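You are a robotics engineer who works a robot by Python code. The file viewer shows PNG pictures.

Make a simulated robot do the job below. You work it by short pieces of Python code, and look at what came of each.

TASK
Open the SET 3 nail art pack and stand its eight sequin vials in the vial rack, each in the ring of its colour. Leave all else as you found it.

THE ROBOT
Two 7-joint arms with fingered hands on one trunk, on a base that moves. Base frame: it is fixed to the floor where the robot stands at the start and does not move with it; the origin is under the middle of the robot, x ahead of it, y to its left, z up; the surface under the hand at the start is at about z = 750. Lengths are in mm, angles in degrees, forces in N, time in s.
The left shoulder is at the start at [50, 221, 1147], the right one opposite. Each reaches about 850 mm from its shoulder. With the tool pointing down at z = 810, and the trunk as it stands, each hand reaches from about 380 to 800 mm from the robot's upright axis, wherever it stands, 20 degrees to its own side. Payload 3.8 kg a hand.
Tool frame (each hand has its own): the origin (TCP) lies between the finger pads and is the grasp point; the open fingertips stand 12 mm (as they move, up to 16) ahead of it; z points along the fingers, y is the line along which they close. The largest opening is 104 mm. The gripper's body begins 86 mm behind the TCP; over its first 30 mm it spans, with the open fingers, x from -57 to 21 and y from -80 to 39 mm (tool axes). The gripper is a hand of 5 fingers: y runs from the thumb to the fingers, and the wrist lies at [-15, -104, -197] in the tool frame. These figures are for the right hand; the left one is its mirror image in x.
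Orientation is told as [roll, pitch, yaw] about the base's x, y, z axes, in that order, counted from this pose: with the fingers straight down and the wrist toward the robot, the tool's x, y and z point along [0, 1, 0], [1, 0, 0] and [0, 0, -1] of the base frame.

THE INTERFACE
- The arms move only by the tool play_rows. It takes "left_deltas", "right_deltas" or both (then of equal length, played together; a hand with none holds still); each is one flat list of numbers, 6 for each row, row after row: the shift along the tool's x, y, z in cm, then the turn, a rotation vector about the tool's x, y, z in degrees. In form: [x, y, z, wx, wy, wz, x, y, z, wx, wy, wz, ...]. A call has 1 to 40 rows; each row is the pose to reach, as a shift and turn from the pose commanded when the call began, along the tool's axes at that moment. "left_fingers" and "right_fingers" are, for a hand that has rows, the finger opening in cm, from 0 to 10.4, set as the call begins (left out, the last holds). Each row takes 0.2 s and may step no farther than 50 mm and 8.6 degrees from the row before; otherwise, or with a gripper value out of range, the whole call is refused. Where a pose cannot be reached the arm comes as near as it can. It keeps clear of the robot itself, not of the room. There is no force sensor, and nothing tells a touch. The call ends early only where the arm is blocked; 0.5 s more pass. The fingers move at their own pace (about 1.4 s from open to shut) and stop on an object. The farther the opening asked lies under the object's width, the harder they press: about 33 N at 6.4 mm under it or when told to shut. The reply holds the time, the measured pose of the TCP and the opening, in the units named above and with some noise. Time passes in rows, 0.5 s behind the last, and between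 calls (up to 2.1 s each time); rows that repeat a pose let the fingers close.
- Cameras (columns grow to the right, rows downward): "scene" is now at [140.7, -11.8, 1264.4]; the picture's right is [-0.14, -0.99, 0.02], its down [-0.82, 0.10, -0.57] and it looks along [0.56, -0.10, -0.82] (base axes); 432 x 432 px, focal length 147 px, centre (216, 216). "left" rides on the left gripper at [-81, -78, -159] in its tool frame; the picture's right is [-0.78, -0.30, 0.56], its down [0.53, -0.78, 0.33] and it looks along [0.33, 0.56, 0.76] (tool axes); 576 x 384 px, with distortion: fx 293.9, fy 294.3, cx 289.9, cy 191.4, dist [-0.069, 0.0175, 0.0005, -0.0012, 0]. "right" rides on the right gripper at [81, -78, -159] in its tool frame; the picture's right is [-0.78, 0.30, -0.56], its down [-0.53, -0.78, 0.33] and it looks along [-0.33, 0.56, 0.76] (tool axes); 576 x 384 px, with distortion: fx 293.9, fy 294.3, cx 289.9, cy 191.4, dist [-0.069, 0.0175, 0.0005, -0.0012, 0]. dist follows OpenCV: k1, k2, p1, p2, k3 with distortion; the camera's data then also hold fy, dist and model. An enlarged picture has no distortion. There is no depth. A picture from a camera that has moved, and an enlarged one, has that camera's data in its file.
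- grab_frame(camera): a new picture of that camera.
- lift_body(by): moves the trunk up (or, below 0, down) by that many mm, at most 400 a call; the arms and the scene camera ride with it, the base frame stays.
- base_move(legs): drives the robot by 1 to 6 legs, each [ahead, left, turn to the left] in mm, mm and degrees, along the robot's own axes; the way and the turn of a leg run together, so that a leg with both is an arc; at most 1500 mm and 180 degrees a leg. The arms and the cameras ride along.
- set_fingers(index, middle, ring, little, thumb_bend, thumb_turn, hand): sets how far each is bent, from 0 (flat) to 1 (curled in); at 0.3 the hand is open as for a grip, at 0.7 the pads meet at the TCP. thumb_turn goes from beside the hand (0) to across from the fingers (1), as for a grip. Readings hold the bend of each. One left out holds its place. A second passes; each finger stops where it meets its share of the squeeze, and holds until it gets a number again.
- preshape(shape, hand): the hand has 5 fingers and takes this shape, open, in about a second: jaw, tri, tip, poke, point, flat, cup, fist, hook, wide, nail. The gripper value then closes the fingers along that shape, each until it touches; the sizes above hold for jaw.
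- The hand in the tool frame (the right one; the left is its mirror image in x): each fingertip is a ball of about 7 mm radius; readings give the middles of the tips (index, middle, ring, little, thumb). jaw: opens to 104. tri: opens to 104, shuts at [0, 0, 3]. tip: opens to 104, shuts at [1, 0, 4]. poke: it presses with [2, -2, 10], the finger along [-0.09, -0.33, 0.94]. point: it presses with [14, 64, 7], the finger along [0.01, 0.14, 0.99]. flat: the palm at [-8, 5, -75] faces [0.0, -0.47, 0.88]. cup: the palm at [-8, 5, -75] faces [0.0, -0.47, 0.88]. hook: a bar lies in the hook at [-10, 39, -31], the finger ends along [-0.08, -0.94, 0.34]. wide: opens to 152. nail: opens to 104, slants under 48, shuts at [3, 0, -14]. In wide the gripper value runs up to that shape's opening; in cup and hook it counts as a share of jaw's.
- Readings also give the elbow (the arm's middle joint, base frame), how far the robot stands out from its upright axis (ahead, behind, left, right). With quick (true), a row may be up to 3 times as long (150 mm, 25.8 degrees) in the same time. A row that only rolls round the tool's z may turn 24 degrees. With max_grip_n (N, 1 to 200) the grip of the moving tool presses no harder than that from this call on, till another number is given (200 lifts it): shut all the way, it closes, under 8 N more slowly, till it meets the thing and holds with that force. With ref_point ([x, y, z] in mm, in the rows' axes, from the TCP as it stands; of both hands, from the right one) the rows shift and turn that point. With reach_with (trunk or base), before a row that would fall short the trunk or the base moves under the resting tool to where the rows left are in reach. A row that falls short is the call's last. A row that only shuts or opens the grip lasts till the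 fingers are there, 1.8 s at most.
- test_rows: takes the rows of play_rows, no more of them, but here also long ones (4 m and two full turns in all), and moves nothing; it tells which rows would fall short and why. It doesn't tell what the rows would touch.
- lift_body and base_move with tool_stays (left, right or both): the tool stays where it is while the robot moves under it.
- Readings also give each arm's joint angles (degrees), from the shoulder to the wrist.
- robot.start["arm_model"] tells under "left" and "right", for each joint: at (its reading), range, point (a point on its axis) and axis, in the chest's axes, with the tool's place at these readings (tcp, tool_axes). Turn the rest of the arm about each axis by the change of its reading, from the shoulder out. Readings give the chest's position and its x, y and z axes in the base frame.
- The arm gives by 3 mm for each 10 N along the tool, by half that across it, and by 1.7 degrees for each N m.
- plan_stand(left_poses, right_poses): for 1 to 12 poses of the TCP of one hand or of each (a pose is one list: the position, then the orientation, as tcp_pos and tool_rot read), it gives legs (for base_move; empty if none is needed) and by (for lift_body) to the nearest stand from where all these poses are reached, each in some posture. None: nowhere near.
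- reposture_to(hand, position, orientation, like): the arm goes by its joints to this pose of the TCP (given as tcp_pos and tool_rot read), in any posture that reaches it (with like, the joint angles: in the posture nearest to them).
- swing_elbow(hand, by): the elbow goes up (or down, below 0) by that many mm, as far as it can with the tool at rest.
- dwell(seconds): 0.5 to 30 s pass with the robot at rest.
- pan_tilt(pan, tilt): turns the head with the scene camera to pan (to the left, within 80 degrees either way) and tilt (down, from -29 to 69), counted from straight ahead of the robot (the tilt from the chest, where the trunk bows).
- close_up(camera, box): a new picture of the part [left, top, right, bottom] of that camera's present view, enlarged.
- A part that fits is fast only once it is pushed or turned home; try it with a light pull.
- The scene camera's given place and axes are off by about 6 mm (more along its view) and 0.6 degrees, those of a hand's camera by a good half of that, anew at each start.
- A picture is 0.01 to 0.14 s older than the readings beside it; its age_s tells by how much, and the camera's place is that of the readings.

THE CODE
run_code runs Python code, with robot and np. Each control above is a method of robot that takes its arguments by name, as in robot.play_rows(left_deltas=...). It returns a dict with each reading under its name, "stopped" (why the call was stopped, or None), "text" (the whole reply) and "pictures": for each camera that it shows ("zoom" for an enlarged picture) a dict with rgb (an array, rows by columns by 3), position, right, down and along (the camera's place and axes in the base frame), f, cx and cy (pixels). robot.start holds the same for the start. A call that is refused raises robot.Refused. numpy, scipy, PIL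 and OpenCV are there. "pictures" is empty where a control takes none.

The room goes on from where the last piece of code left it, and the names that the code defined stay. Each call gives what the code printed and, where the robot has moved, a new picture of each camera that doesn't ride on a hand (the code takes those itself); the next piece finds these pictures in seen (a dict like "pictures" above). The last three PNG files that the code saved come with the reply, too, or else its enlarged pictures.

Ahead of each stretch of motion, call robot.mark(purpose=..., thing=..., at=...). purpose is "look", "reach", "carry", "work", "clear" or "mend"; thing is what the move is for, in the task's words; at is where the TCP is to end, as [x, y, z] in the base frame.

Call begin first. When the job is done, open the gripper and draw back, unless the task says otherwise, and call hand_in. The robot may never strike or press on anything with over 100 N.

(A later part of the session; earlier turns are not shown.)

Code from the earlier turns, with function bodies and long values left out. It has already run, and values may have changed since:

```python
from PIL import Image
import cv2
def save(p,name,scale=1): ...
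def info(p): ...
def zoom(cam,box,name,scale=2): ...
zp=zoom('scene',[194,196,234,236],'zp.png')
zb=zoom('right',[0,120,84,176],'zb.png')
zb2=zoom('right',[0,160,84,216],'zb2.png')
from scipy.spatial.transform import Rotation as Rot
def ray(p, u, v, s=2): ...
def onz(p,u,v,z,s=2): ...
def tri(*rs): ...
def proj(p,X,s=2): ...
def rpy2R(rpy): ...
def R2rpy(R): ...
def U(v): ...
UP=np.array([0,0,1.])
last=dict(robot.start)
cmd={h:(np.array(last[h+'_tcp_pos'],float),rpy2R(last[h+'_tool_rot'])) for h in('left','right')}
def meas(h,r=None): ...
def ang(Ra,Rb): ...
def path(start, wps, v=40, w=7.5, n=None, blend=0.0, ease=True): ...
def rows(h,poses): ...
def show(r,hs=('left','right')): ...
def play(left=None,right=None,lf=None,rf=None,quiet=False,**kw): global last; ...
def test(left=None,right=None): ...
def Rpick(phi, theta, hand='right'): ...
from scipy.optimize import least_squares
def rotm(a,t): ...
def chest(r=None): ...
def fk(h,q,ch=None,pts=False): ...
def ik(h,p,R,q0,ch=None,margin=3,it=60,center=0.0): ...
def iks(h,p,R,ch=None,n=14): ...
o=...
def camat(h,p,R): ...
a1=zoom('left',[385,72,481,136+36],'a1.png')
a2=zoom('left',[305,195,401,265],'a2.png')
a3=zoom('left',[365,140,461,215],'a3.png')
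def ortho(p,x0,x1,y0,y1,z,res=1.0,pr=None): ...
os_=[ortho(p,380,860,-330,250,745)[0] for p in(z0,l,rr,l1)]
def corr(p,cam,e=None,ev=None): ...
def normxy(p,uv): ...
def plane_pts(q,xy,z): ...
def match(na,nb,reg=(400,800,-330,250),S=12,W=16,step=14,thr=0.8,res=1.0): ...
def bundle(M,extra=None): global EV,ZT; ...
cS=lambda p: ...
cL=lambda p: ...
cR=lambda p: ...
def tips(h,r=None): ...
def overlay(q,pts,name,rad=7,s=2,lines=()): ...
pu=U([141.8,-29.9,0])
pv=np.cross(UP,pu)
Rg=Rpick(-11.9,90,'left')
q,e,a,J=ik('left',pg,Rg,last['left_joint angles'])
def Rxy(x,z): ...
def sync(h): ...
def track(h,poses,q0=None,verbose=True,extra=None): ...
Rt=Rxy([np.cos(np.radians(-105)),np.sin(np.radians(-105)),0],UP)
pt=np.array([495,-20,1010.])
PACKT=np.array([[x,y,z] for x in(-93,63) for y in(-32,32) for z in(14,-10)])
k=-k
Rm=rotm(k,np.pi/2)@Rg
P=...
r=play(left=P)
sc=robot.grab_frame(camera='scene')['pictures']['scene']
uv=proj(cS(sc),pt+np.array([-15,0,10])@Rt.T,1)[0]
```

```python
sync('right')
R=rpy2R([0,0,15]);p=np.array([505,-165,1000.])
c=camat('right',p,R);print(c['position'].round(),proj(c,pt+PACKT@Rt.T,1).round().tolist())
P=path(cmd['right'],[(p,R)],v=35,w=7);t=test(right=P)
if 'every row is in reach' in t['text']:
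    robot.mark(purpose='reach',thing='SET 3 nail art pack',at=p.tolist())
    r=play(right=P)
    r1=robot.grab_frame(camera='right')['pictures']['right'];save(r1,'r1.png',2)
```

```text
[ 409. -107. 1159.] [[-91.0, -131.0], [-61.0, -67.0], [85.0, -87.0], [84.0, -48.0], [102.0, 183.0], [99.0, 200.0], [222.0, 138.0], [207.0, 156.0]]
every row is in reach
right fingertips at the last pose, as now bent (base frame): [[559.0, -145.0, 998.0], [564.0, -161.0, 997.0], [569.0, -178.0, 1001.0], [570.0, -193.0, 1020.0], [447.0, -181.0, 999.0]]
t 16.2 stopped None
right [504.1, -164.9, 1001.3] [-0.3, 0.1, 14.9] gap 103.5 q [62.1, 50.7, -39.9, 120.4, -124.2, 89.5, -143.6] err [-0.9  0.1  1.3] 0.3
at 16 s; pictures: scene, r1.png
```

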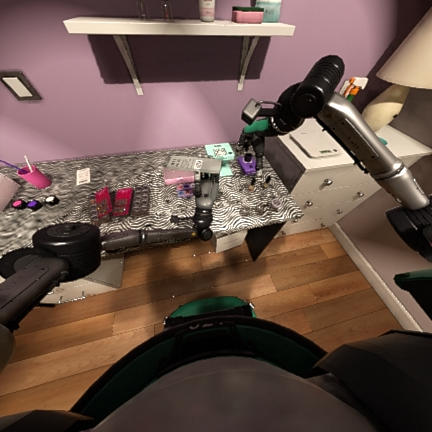

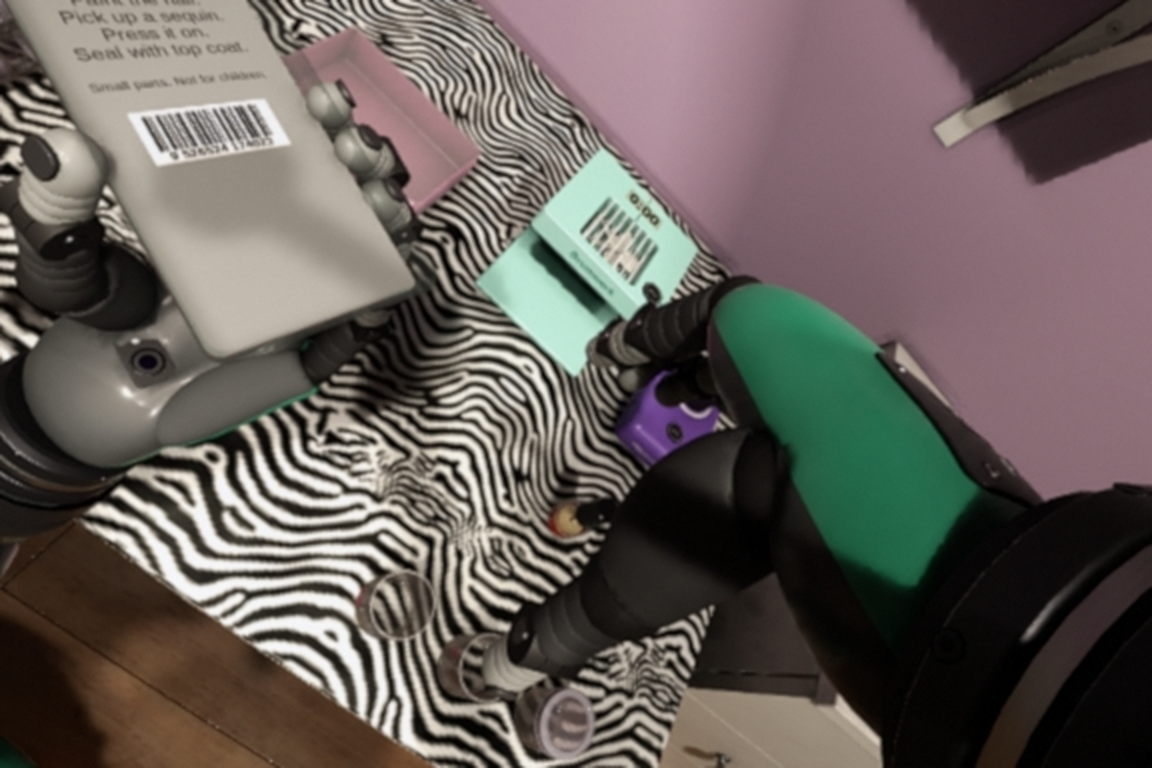

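```python
def enh(p,name,gamma=0.6,s=2):
    im=np.asarray(p['rgb']).astype(np.float32);lo,hi=np.percentile(im,0.5),np.percentile(im,99.5)
    im=(np.clip((im-lo)/(hi-lo),0,1)**gamma*255).astype(np.uint8)
    Image.fromarray(im).resize((im.shape[1]*s,im.shape[0]*s),Image.LANCZOS).save(name)
d1=zoom('right',[150,100,246,170],'d1.png');enh(d1,'d1.png',0.7)
d2=zoom('right',[60,130,156,194],'d2.png');enh(d2,'d2.png',0.9)
d3=zoom('right',[120,20,216,100],'d3.png');enh(d3,'d3.png',0.9)
```

```text
at 16 s; pictures: d1.png, d2.png, d3.png
```

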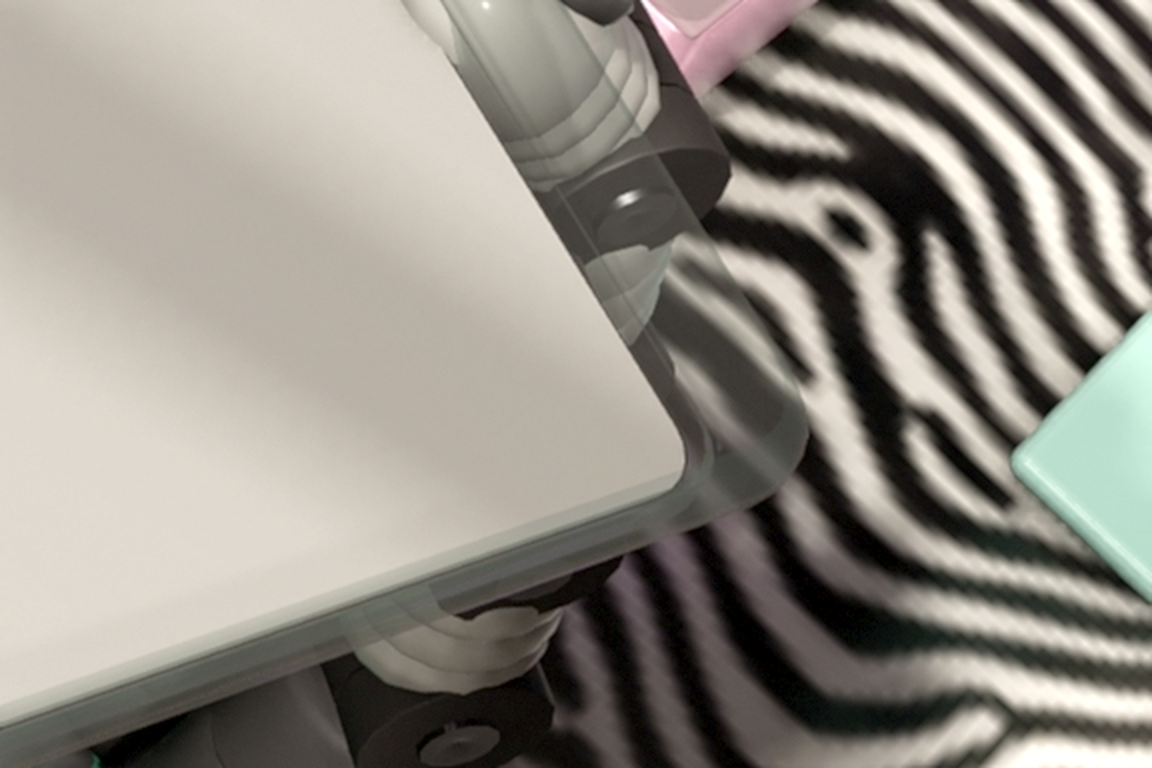

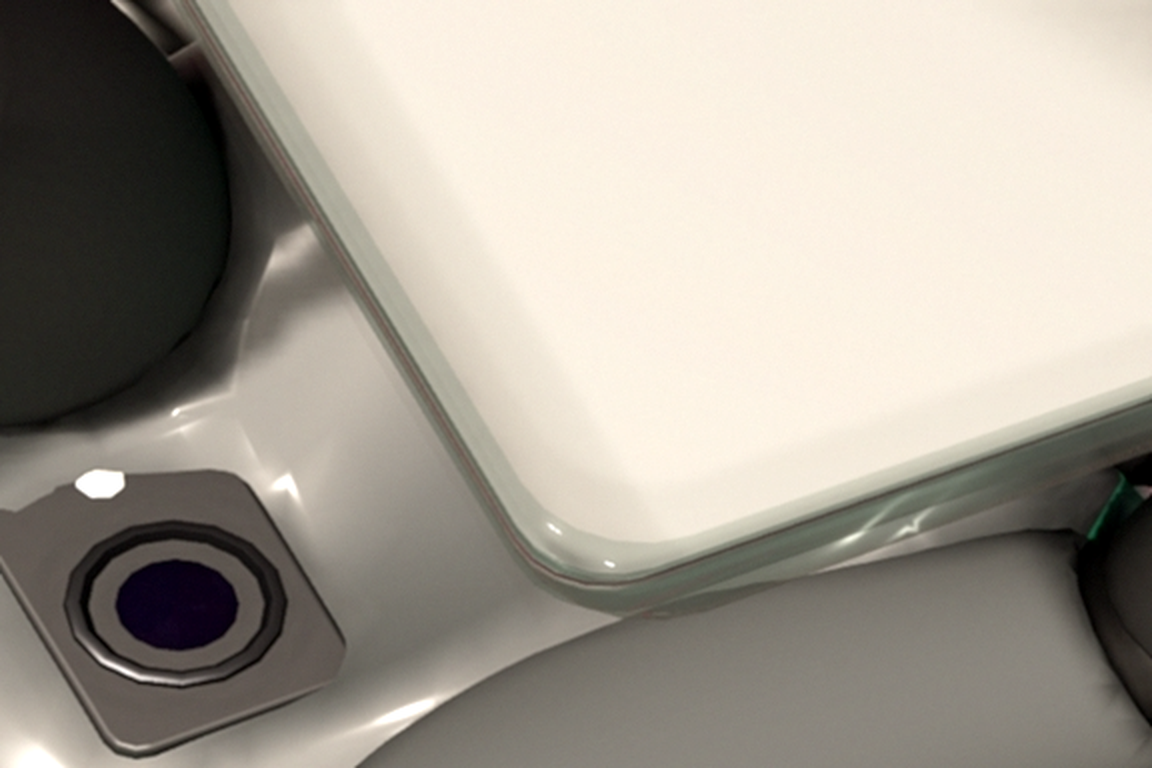

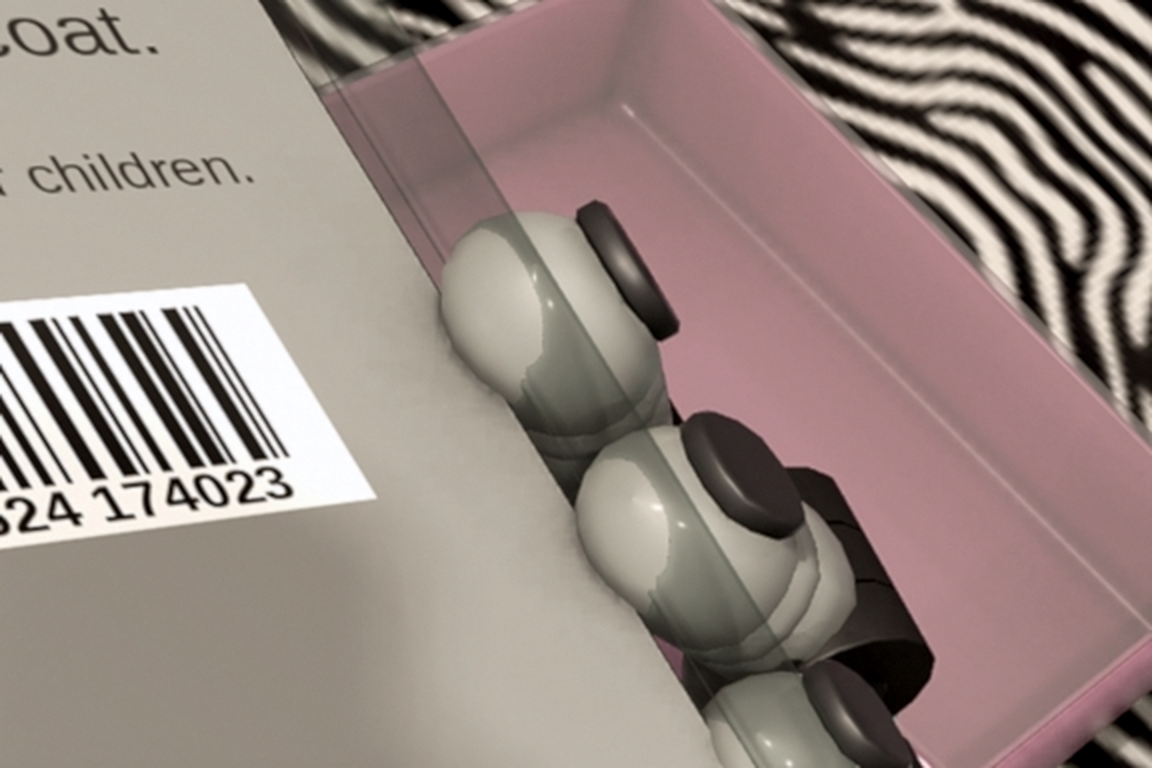

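```python
def crop_enh(p,box,name,gamma=0.8,s=6):
    im=np.asarray(p['rgb']).astype(np.float32)[box[1]:box[3],box[0]:box[2]]
    lo,hi=np.percentile(im,0.5),np.percentile(im,99.5)
    im=(np.clip((im-lo)/(hi-lo),0,1)**gamma*255).astype(np.uint8)
    Image.fromarray(im).resize((im.shape[1]*s,im.shape[0]*s),Image.BICUBIC).save(name)
def avgzoom(cam,box,n=4):
    ps=[robot.close_up(camera=cam,box=box)['pictures']['zoom'] for _ in range(n)]
    p=dict(ps[0]);p['rgb']=np.mean([np.asarray(q['rgb'],float) for q in ps],0);return p
e1=avgzoom('left',[392,125,440,157]);enh(e1,'e1.png',0.8)
e2=avgzoom('left',[425,190,485,230]);enh(e2,'e2.png',0.8)
crop_enh(a1,(130,20,290,140),'e3.png',0.6,7)
```

```text
at 16 s; pictures: e1.png, e2.png, e3.png
```

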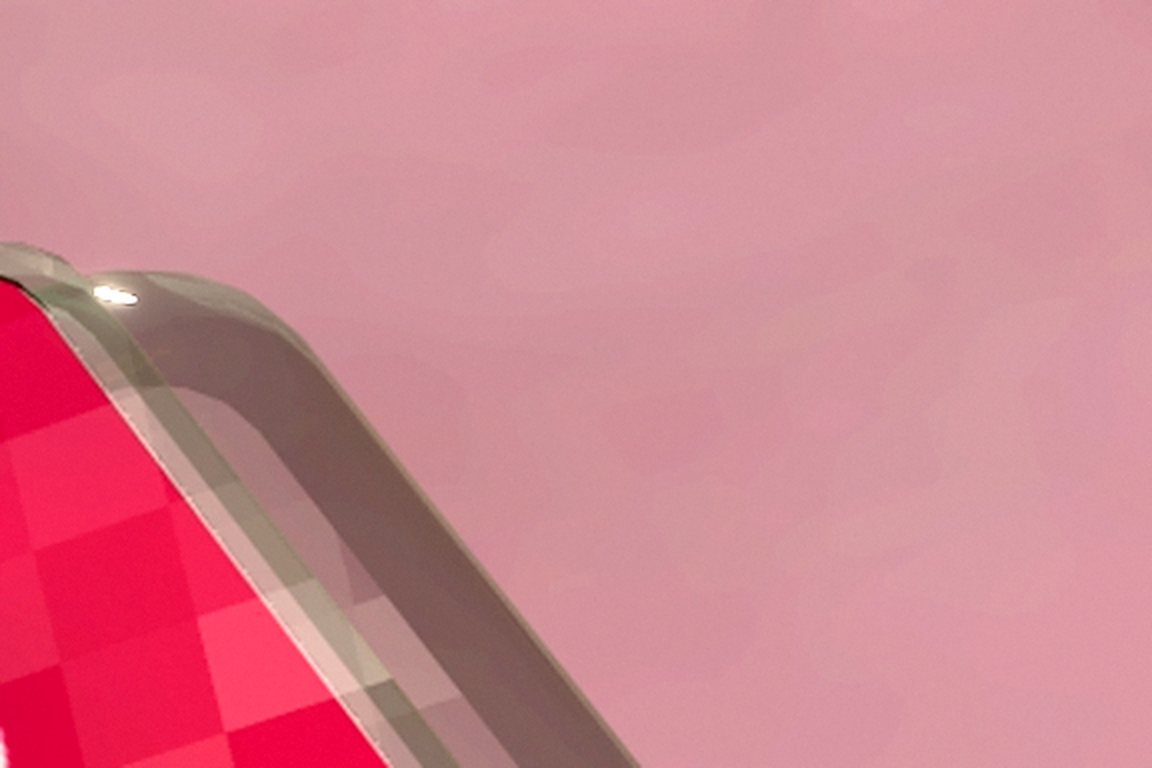

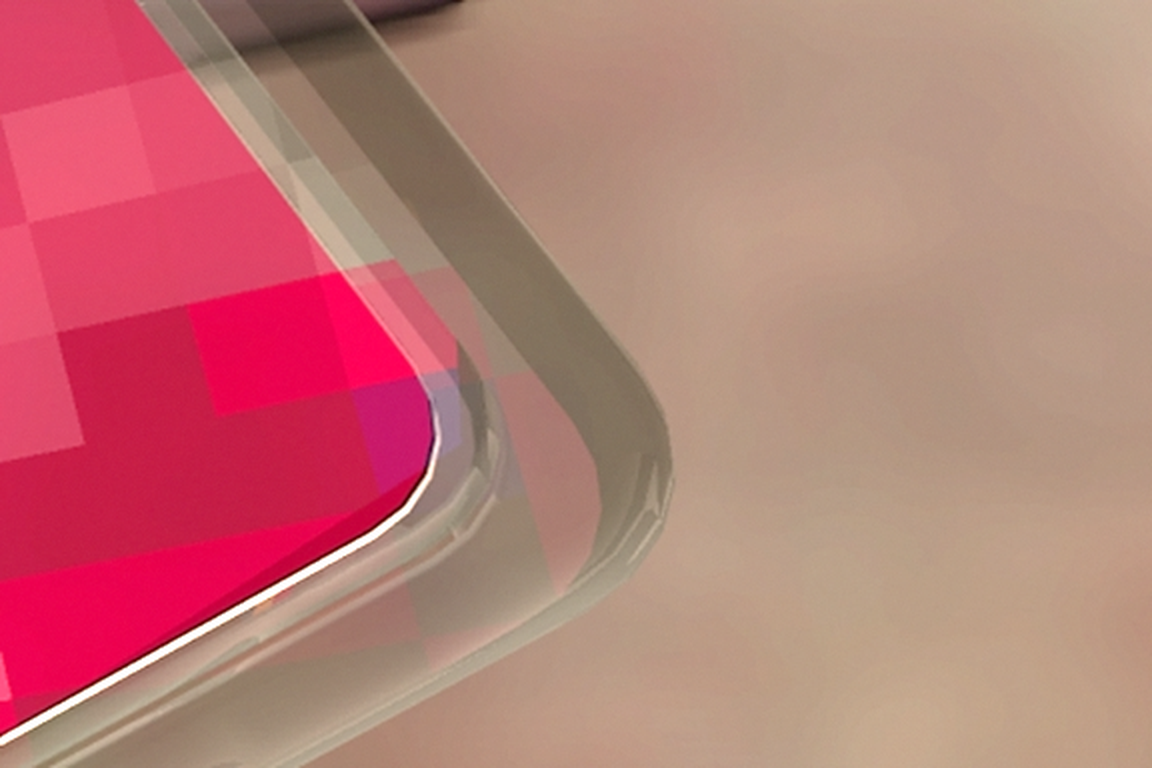

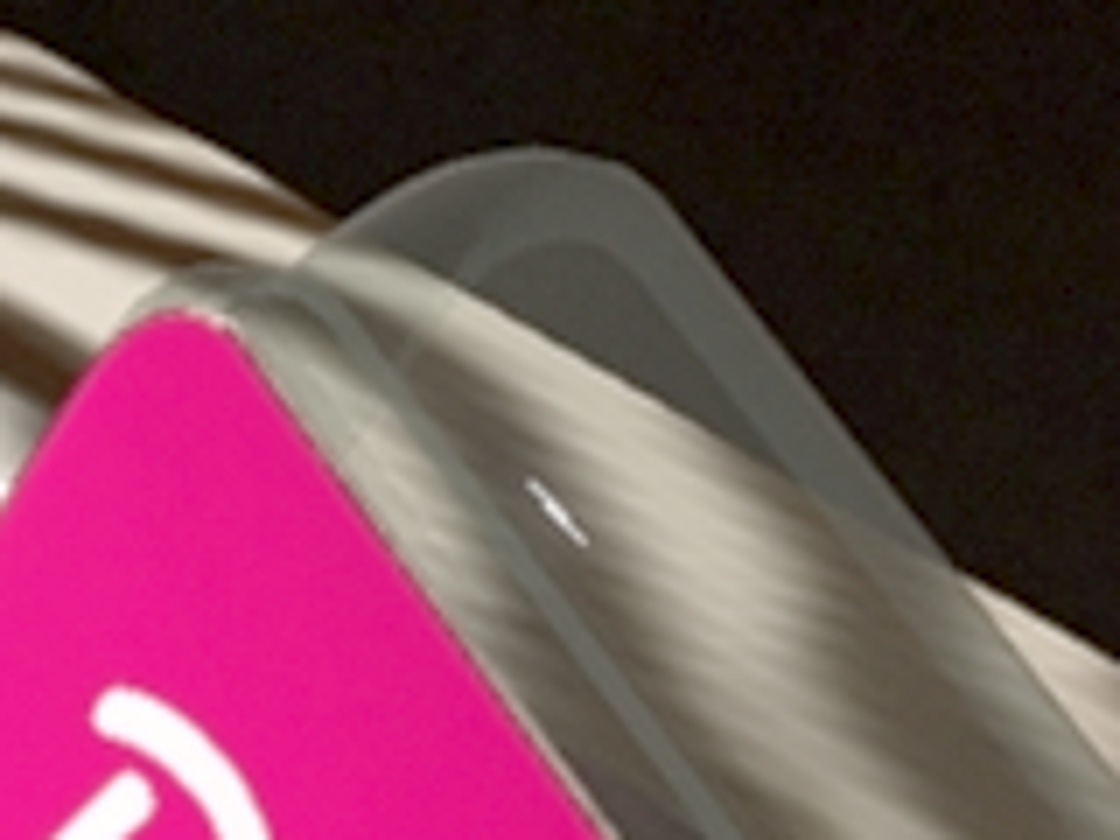

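```python
import matplotlib; matplotlib.use('Agg'); import matplotlib.pyplot as plt
def inframe(q,O,A):
    # camera q expressed in the frame with origin O and axes A (columns)
    w=dict(q);w['position']=A.T@(q['position']-O)
    for k in('right','down','along'): w[k]=A.T@q[k]
    return w
PC0=np.array([486.6,-64.4,757.7]);A0=np.stack([pu,pv,UP],1)
pL,RL=meas('left')
bb=zoom('left',[230,130,470,330],'bb.png');qb=inframe(cL(bb),pL,RL)
os_=[]
for q in(inframe(cS(zp),PC0,A0),inframe(cL(a1),PC0,A0),inframe(cL(a3),PC0,A0),inframe(cL(a2),PC0,A0),inframe(cR(zb),PC0,A0),inframe(cR(zb2),PC0,A0)):
    print(q['position'].round(1));os_.append(ortho(q,-92,92,-45,45,0,0.2)[0])
Image.fromarray(np.hstack(os_[:3])).save('o1.png');Image.fromarray(np.hstack(os_[3:])).save('o2.png')
At=np.array([[1,0,0],[0,-1,0],[0,0,-1.]])
q=inframe(qb,np.array([-15,0,4.3]),At);print(q['position']);o=ortho(q,-92,20,-45,45,0,0.125)[0].astype(float);Image.fromarray((np.clip(o/140,0,1)*255).astype(np.uint8)).save('o3.png')
```

```text
Traceback (most recent call last):
  File "code27", line 1, in <module>
    import matplotlib; matplotlib.use('Agg'); import matplotlib.pyplot as plt
    ^^^^^^^^^^^^^^^^^
ModuleNotFoundError: No module named 'matplotlib'
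at 16 s; pictures: none, as the robot has not moved
```

```python
def inframe(q,O,A):
    w=dict(q);w['position']=A.T@(q['position']-O)
    for k in('right','down','along'): w[k]=A.T@q[k]
    return w
PC0=np.array([486.6,-64.4,757.7]);A0=np.stack([pu,pv,UP],1)
pL,RL=meas('left')
bb=zoom('left',[230,130,470,330],'bb.png');qb=inframe(cL(bb),pL,RL)
os_=[]
for q in(inframe(cS(zp),PC0,A0),inframe(cL(a1),PC0,A0),inframe(cL(a3),PC0,A0),inframe(cL(a2),PC0,A0),inframe(cR(zb),PC0,A0),inframe(cR(zb2),PC0,A0)):
    print(q['position'].round(1));os_.append(ortho(q,-92,92,-45,45,0,0.2)[0])
Image.fromarray(np.hstack(os_[:3])).save('o1.png');Image.fromarray(np.hstack(os_[3:])).save('o2.png')
At=np.array([[1,0,0],[0,-1,0],[0,0,-1.]])
q=inframe(qb,np.array([-15,0,4.3]),At);print(q['position']);o=ortho(q,-92,20,-45,45,0,0.125)[0].astype(float);Image.fromarray((np.clip(o/140,0,1)*255).astype(np.uint8)).save('o3.png')
```

```text
[-350.   -17.5  510.9]
[-161.   104.7  147. ]
[-161.   104.7  147. ]
[-161.   104.7  147. ]
[ -26.  -168.   375.6]
[ -26.  -168.   375.6]
[-65.34728095  76.51501689 162.12480081]
at 16 s; pictures: o1.png, o2.png, o3.png
```

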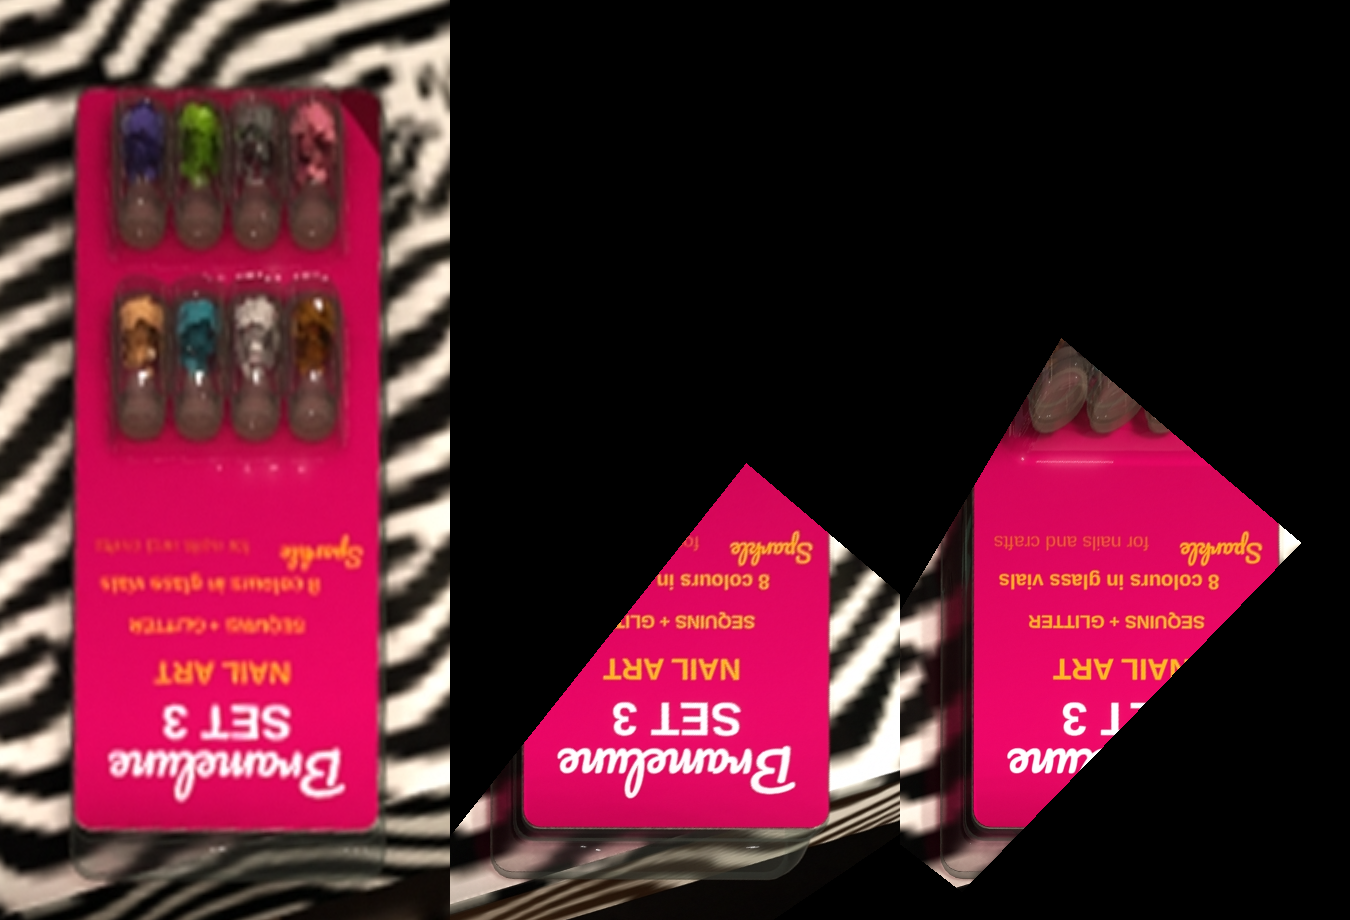

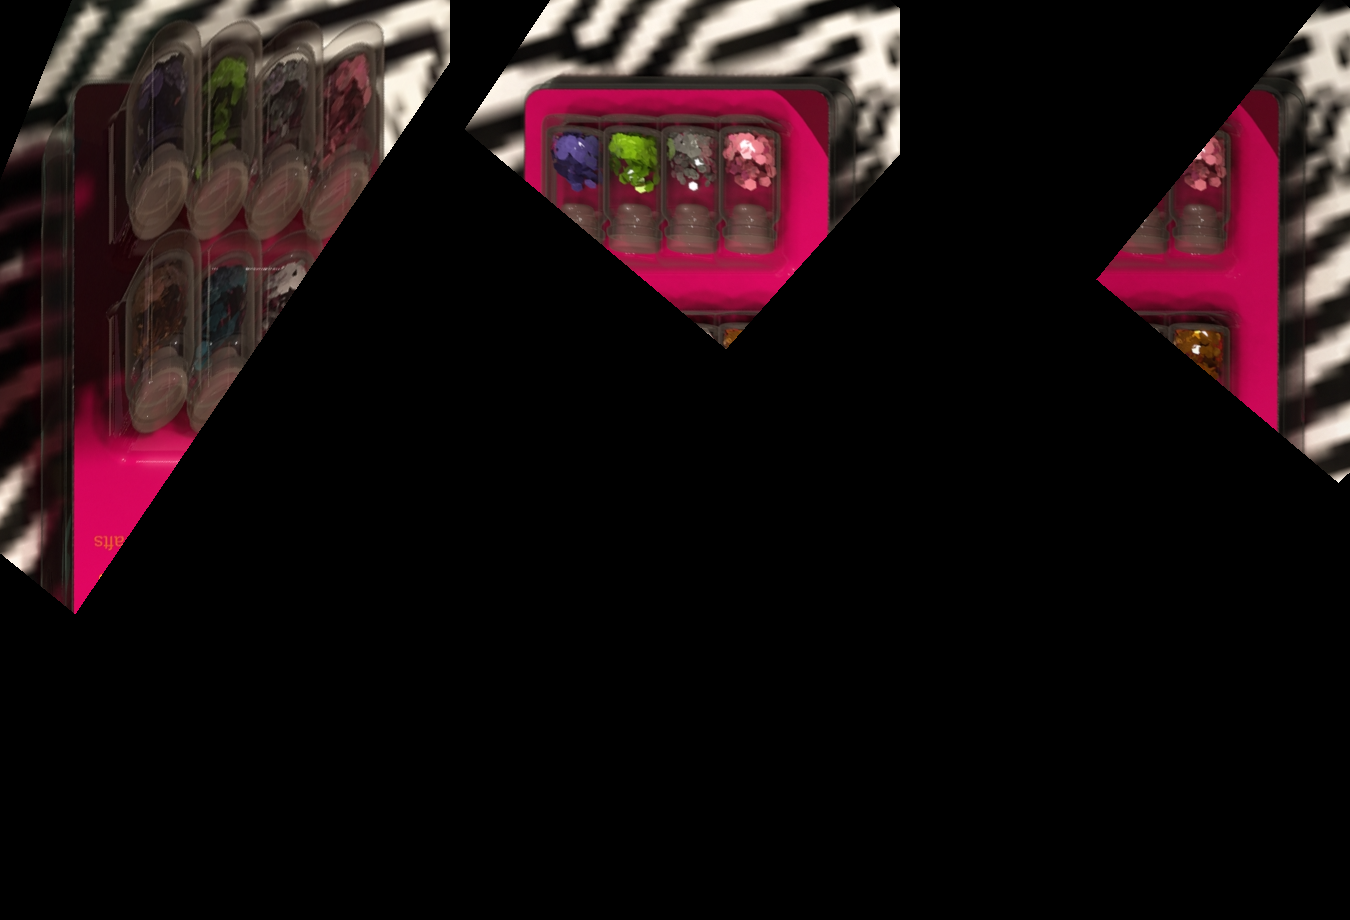

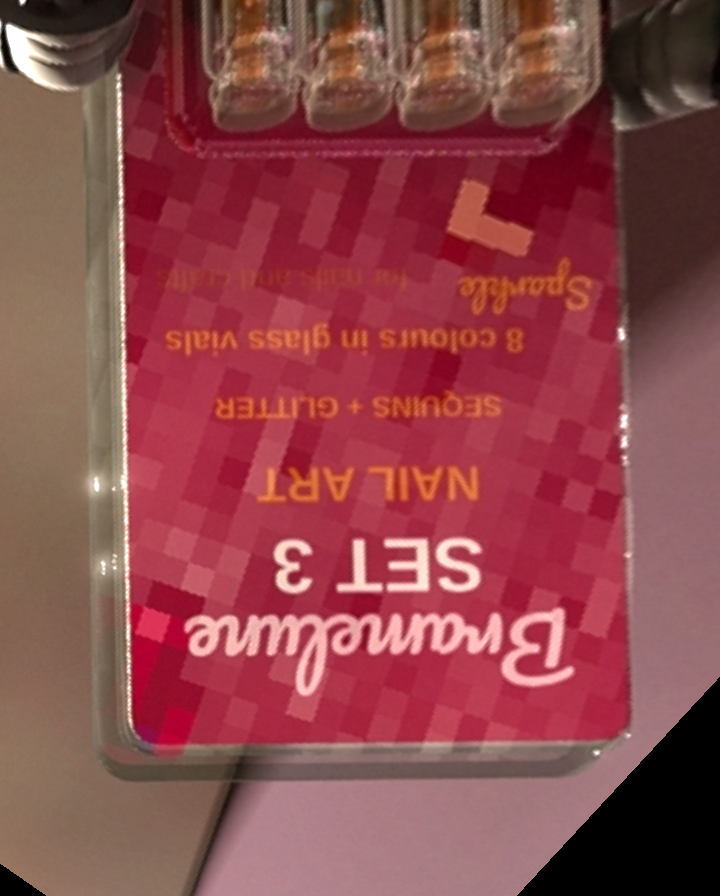

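```python
pL,RL=meas('left')
T=lambda X:(RL.T@(np.array(X)-pL)).round(1)
c2=zoom('scene',[198,146,228,182],'c2.png');c3=zoom('scene',[158,144,192,178],'c3.png')
for n,rs in dict(index=(ray(cS(c2),121,235),ray(cR(d3),545,318)),middle=(ray(cS(c2),258,245),ray(cR(d3),680,535)),FR=(ray(cS(c2),637,330),ray(cR(d1),682,470)),FL=(ray(cS(c2),578,652),ray(cR(d2),580,582)),bar1=(ray(cS(c2),178,347),ray(cR(d3),376,497)),bar2=(ray(cS(c2),43,336),ray(cR(d3),246,284)),
   NL=(ray(cS(c3),205,620),ray(cL(e2),430,470)),NR=(ray(cS(c3),358,293),ray(cL(e1),0,278))).items():
    X,e=tri(*rs);print(n,T(X),e)
# pose of the card in the tool frame by PnP from the left camera: card features measured on the desk
ref=inframe(cL(a1),PC0,A0);Ot=ortho(ref,-92,20,-45,45,0,0.125)[0]
qq=inframe(cL(a3),PC0,A0);Ot2=ortho(qq,-92,20,-45,45,0,0.125)[0];Ot=np.where(Ot.sum(2,keepdims=True)>0,Ot,Ot2)
def card_pose(p,O,A,its=3):
    # O,A: guess of the card frame in the base frame; p: corrected picture
    g=lambda I:cv2.GaussianBlur(I[:,:,1].astype(np.float32),(0,0),1.5)
    for it in range(its):
        q=inframe(p,O,A);I,m,xs,ys=ortho(q,-92,20,-45,45,0,0.125);a,b=g(Ot),g(I);P3=[];P2=[];S=40 if it==0 else 8
        for u in(-62,-52,-42,-33,-25):
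            for v in(-20,-10,0,10,20):
                i=int((20-u)*8);j=int((45-v)*8);W=36
                if a[i-W:i+W,j-W:j+W].std()<12 or not m[i-W-S:i+W+S,j-W-S:j+W+S].all(): continue
                c=cv2.matchTemplate(b[i-W-S:i+W+S+1,j-W-S:j+W+S+1],a[i-W:i+W+1,j-W:j+W+1],cv2.TM_CCOEFF_NORMED);di,dj=np.unravel_index(c.argmax(),c.shape)
                if c.max()>0.75: P3.append([u,v,0]);P2.append(O+A@np.array([u-(di-S)/8,v-(dj-S)/8,0]))
        P3=np.array(P3,float);uv=proj(p,np.array(P2),1)
        f=lambda x:(proj(p,O+x[:3]+P3@(A@Rot.from_rotvec(x[3:]/100).as_matrix()).T,1)-uv).ravel()
        s=least_squares(f,np.zeros(6),loss='soft_l1');O=O+s.x[:3];A=A@Rot.from_rotvec(s.x[3:]/100).as_matrix()
    print('n',len(P3),'rms',np.sqrt(np.mean(s.fun**2)).round(2));return O,A
O,A=card_pose(cL(bb),pL+RL@np.array([-15,0,1.]),RL@At);print(T(O),(RL.T@A).round(3))
```

```text
index [-3.1 31.6  2.6] [0.5, 0.5]
middle [13.7 31.9  2.6] [0.3, 0.3]
FR [59.9 25.8  0.6] [0.9, 0.9]
FL [ 59.4 -31.8  -0.2] [0.9, 0.9]
bar1 [ 6.5 15.4 -0.3] [0.8, 0.8]
bar2 [-9.9 15.6 -0.9] [0.8, 0.8]
NL [-86.  -30.5  -4.4] [0.5, 0.5]
NR [-86.3  26.9  -3.1] [0.7, 0.7]
n 15 rms 0.06
[-14.3  -0.6   1.4] [[ 1.    -0.013  0.02 ]
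 [-0.013 -1.     0.009]
 [ 0.02  -0.01  -1.   ]]
at 16 s; pictures: c2.png, c3.png
```

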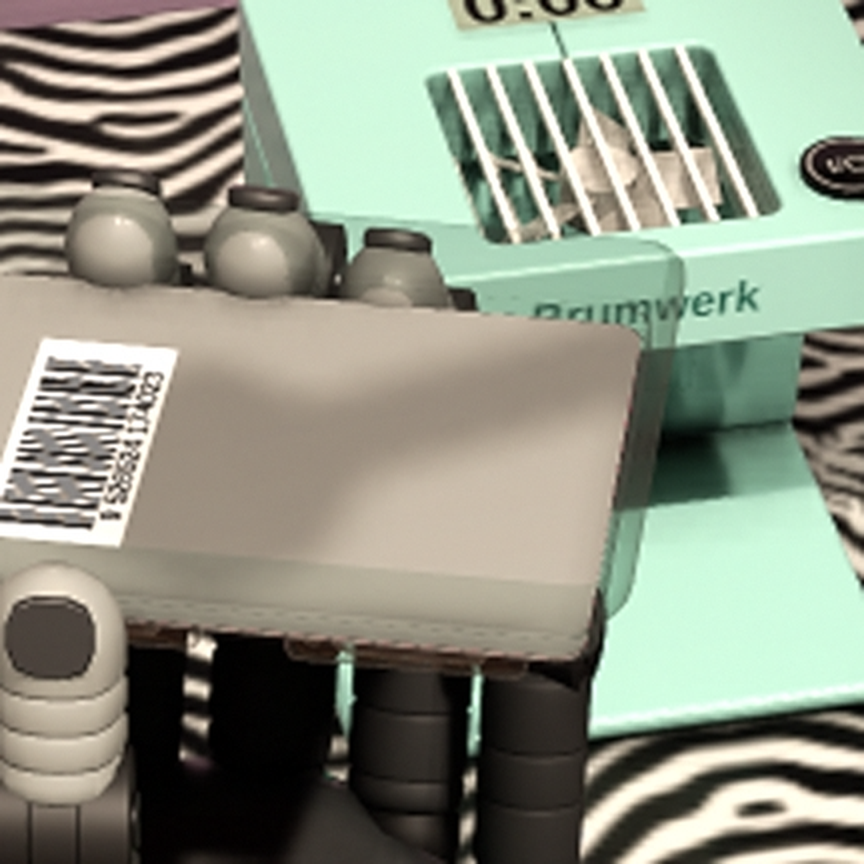

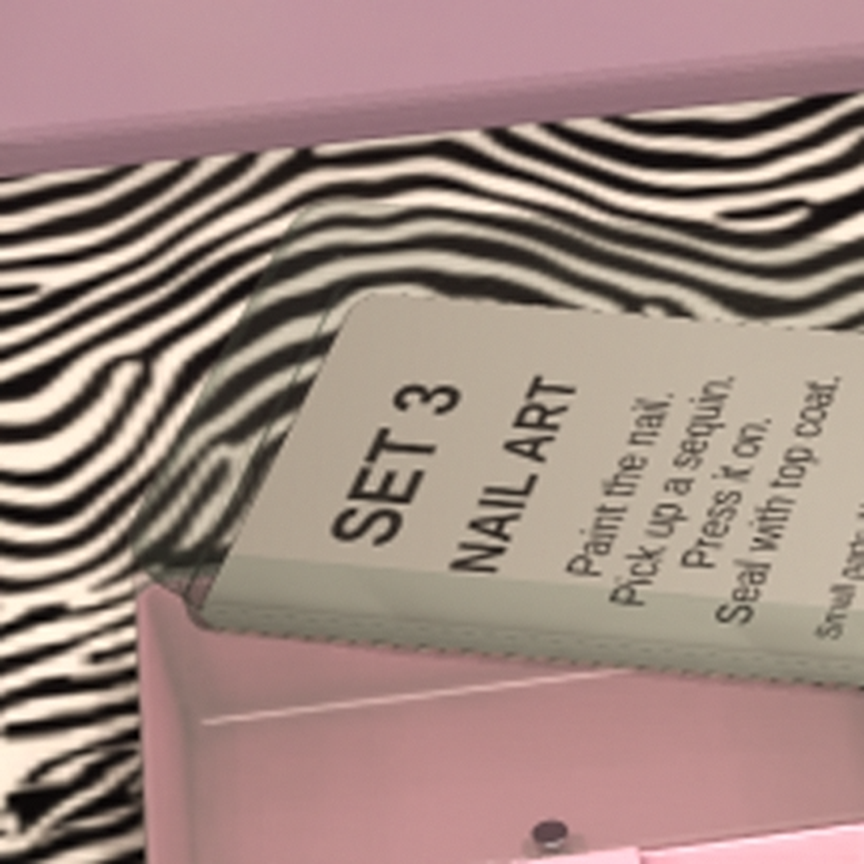

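```python
def Rplace(psi,theta,hand='left'):
    # vial upright; psi: heading of the fingers' horizontal direction
    hdir=np.array([np.cos(np.radians(psi)),np.sin(np.radians(psi)),0]);t=np.radians(theta)
    z=-np.cos(t)*UP+np.sin(t)*hdir; x=np.sin(t)*UP+np.cos(t)*hdir
    if hand=='left': x=-x
    return np.stack([x,np.cross(z,x),z],1)
def best(h,p,R,sign):
    o=[s for s in iks(h,p,R,n=10) if s[1][5]*sign>0]
    return (o[0][0],o[0][1].astype(int).tolist(),o[0][2].astype(int).tolist(),o[0][3].astype(int).tolist()) if o else None
for phi in(20,45,70,90):
    for p in([540,30,765],[540,90,765]):
        print('pick',phi,p,best('left',p,Rpick(phi,50,'left'),-1))
for psi in(-135,-110,-90,-60,-30,0):
    print('place',psi,best('left',[660,-15,790],Rplace(psi,50),-1),best('left',[625,70,780],Rplace(psi,50),-1))
for phi in(45,70,90):
    for tilt in(0,25):
        R=rpy2R([0,0,phi-90])@rotm([0,1,0],np.radians(tilt));print('hold',phi,tilt,R[:,2].round(2),best('right',[510,-40,762],R,1),best('right',[510,-40,762],R,-1))
```

```text
pick 20 [540, 30, 765] (40, [55, 37, -78, 104, 13, -45, 0], [238, 372, 979], [396, 89, 926])
pick 20 [540, 90, 765] (37, [56, 47, -79, 107, 16, -39, 0], [219, 415, 1004], [396, 149, 926])
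pick 45 [540, 30, 765] (42, [36, 19, -58, 99, -10, -68, 5], [198, 292, 904], [385, 22, 926])
pick 45 [540, 90, 765] (39, [34, 29, -55, 105, -5, -64, 4], [182, 342, 915], [385, 82, 926])
pick 70 [540, 30, 765] (26, [34, 3, -52, 87, -28, -84, 17], [195, 211, 892], [402, -43, 926])
pick 70 [540, 90, 765] (31, [27, 8, -44, 95, -28, -80, 10], [167, 243, 879], [402, 17, 926])
pick 90 [540, 30, 765] (16, [41, -7, -52, 71, -31, -95, 31], [221, 165, 915], [436, -85, 926])
pick 90 [540, 90, 765] (21, [32, -2, -42, 82, -37, -92, 23], [190, 192, 891], [436, -25, 926])
place -135 None None
place -110 (24, [64, 4, -37, 26, 94, -52, -19], [307, 222, 1003], [617, 172, 905]) (43, [52, 20, -36, 49, 95, -56, -14], [262, 303, 961], [582, 257, 895])
place -90 (42, [54, 19, -54, 61, 73, -28, 31], [267, 293, 962], [556, 146, 905]) (57, [48, 34, -53, 73, 84, -27, 25], [227, 364, 962], [521, 231, 895])
place -60 (31, [36, 8, -36, 77, -2, -40, 91], [207, 242, 900], [489, 72, 905]) (51, [33, 28, -43, 90, 6, -38, 101], [183, 342, 915], [454, 157, 895])
place -30 (19, [37, -4, -41, 70, -36, -63, 129], [211, 180, 905], [469, -25, 905]) (26, [22, 3, -30, 89, -35, -59, 117], [147, 221, 870], [434, 60, 895])
place 0 (3, [59, -20, -58, 31, -25, -85, 163], [268, 98, 994], [499, -119, 905]) (13, [34, -10, -35, 68, -51, -84, 145], [195, 155, 901], [464, -34, 895])
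hold 45 0 [ 0.  0. -1.] (29, [95, 11, -118, 89, -123, 85, -47], [341, -254, 1116], [425, 23, 959]) (17, [76, 17, -95, 89, 37, -98, 121], [316, -278, 1035], [426, 23, 959])
hold 45 25 [ 0.3   0.3  -0.91] (17, [9, -6, -27, 105, 146, 75, -102], [79, -175, 859], [368, -35, 934]) (29, [16, 6, -36, 105, -25, -81, 89], [114, -232, 861], [368, -35, 934])
hold 70 0 [ 0.  0. -1.] (27, [93, 21, -116, 98, -137, 75, -66], [331, -301, 1110], [407, -18, 959]) (30, [74, 26, -94, 98, 29, -85, 101], [302, -322, 1033], [407, -18, 959])
hold 70 25 [ 0.14  0.4  -0.91] (3, [82, 38, -109, 109, -161, 59, -51], [285, -380, 1071], [379, -95, 934]) (35, [16, 16, -33, 109, -2, -68, 67], [117, -284, 868], [379, -95, 934])
hold 90 0 [ 0.  0. -1.] (18, [88, 30, -110, 103, -146, 65, -86], [311, -343, 1089], [406, -55, 959]) (41, [74, 32, -94, 103, 28, -71, 84], [289, -353, 1037], [406, -55, 959])
hold 90 25 [ 0.    0.42 -0.91] (11, [54, 44, -75, 106, -153, 47, -99], [222, -404, 994], [406, -137, 934]) (38, [21, 24, -33, 106, 21, -60, 47], [138, -324, 887], [406, -137, 934])
at 16 s; pictures: none, as the robot has not moved
```

```python
O_tp=RL.T@(O-pL);A_tp=RL.T@A
def Aphi(phi): c,s=np.cos(np.radians(phi)),np.sin(np.radians(phi));return np.array([[c,-s,0],[s,c,0],[0,0,1.]])
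Ad=Aphi(3);Rd=Ad@A_tp.T;pd=np.array([525,-78,757.7])-Rd@O_tp;pd[2]=761.0;print(pd,R2rpy(Rd))
sync('left')
up=pd+[0,0,22]
P=path(cmd['left'],[(np.array([560,-20,915.]),Rm),(np.array([535,-62,825.]),rotm(k,np.radians(20))@Rd),(up,Rd)],v=35,w=7.3,blend=2)
t=test(left=P);print(len(P))
qs=track('left',P,verbose=False)
print([int((p+PACKT@R.T)[:,2].min()) for p,R in P])
if 'every row is in reach' in t['text']:
    robot.mark(purpose='carry',thing='SET 3 nail art pack',at=pd.round().tolist())
    r=play(left=P)
    bb=zoom('left',[230,130,470,330],'bb.png')
    pL,RL=meas('left');O,A=card_pose(cL(bb),pL+RL@O_tp,RL@A_tp);print(O.round(1),A.round(3),(RL.T@(O-pL)).round(1))
```

```text
[539.26328895 -78.02619719 761.        ] [  1.15101129  -0.54302132 -87.74077233]
every row is in reach
left fingertips at the last pose, as now bent (base frame): [[534.0, -114.0, 779.0], [551.0, -113.0, 780.0], [568.0, -112.0, 784.0], [583.0, -106.0, 796.0], [537.0, -42.0, 780.0]]
27
[994, 978, 960, 942, 925, 909, 894, 880, 867, 855, 845, 836, 827, 818, 809, 800, 793, 787, 782, 779, 777, 776, 775, 773, 771, 768, 766]
t 22.1 stopped None
left [539.7, -80.7, 781.9] [1.5, -0.9, -87.4] gap 51.0 q [51.4, 0.4, -39.0, 64.4, 55.7, -75.2, -54.5] err [ 0.4 -2.7 -1.1] 0.6
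n 20 rms 0.0
[523.7 -80.4 778.3] [[ 0.993 -0.056  0.108]
 [ 0.056  0.998  0.002]
 [-0.108  0.004  0.994]] [-16.   -1.1   3.2]
at 22 s; pictures: scene, bb.png
```

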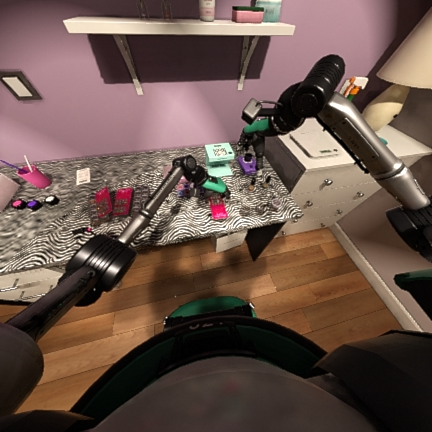

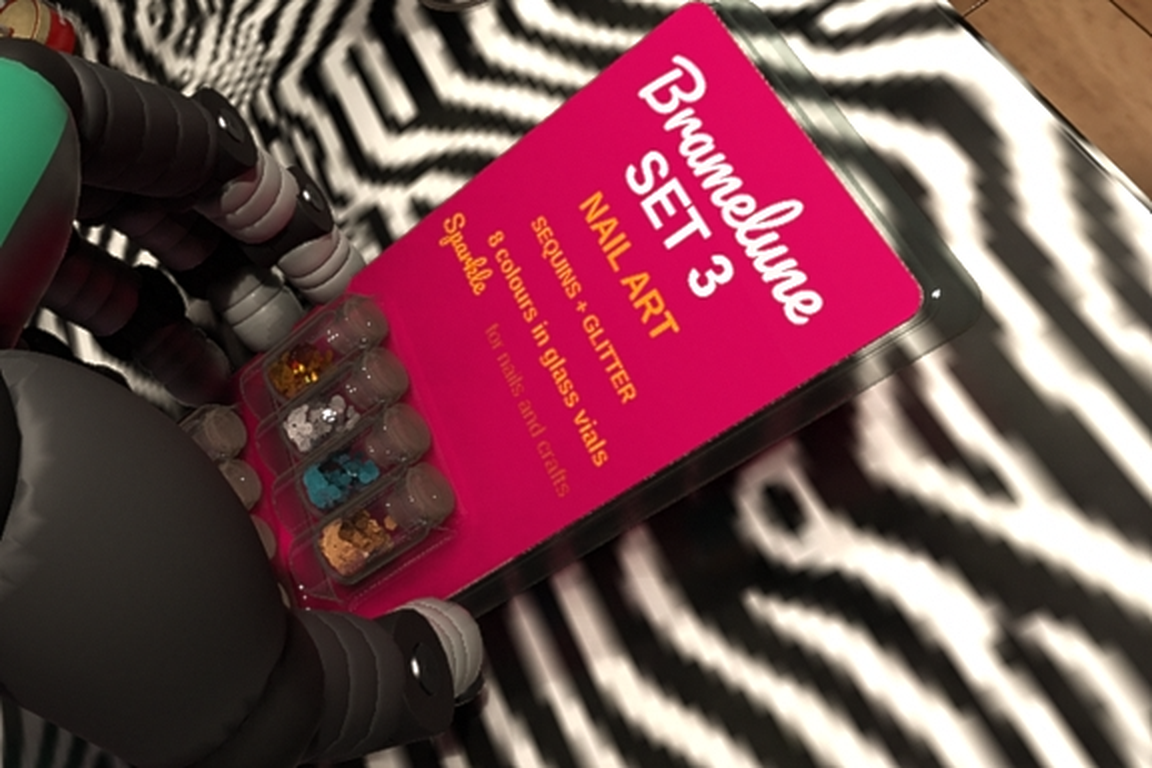

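```python
c1=zoom('scene',[190,165,250,225],'c1.png')
CARD=np.array([[74,30.5,0],[74,-30.5,0],[-74,-30.5,0],[-74,30.5,0],[74,30.5,0]])
overlay(cS(c1),tips('left'),'c1.png',lines=[O+CARD@A.T])
overlay(cL(bb),tips('left'),'bb.png',lines=[O+CARD@A.T])
r1=robot.grab_frame(camera='right')['pictures']['right'];uv=proj(cR(r1),O,1)[0];print(uv,last['left_fingertips'],last['left_bend'])
d1=zoom('right',[uv[0]-70,uv[1]-50,uv[0]+80,uv[1]+50],'d1.png');overlay(cR(d1),tips('left'),'d1.png',lines=[O+CARD@A.T])
```

```text
[154.02385243 219.01075079] [[-6.4, 34.8, 4.6], [10.7, 35.8, 4.3], [27.5, 31.5, 0.0], [43.2, 30.1, -12.4], [0.1, -36.3, 2.9]] [0.49, 0.49, 0.52, 0.54, 0.55, 1.0]
at 22 s; pictures: c1.png, bb.png, d1.png
```

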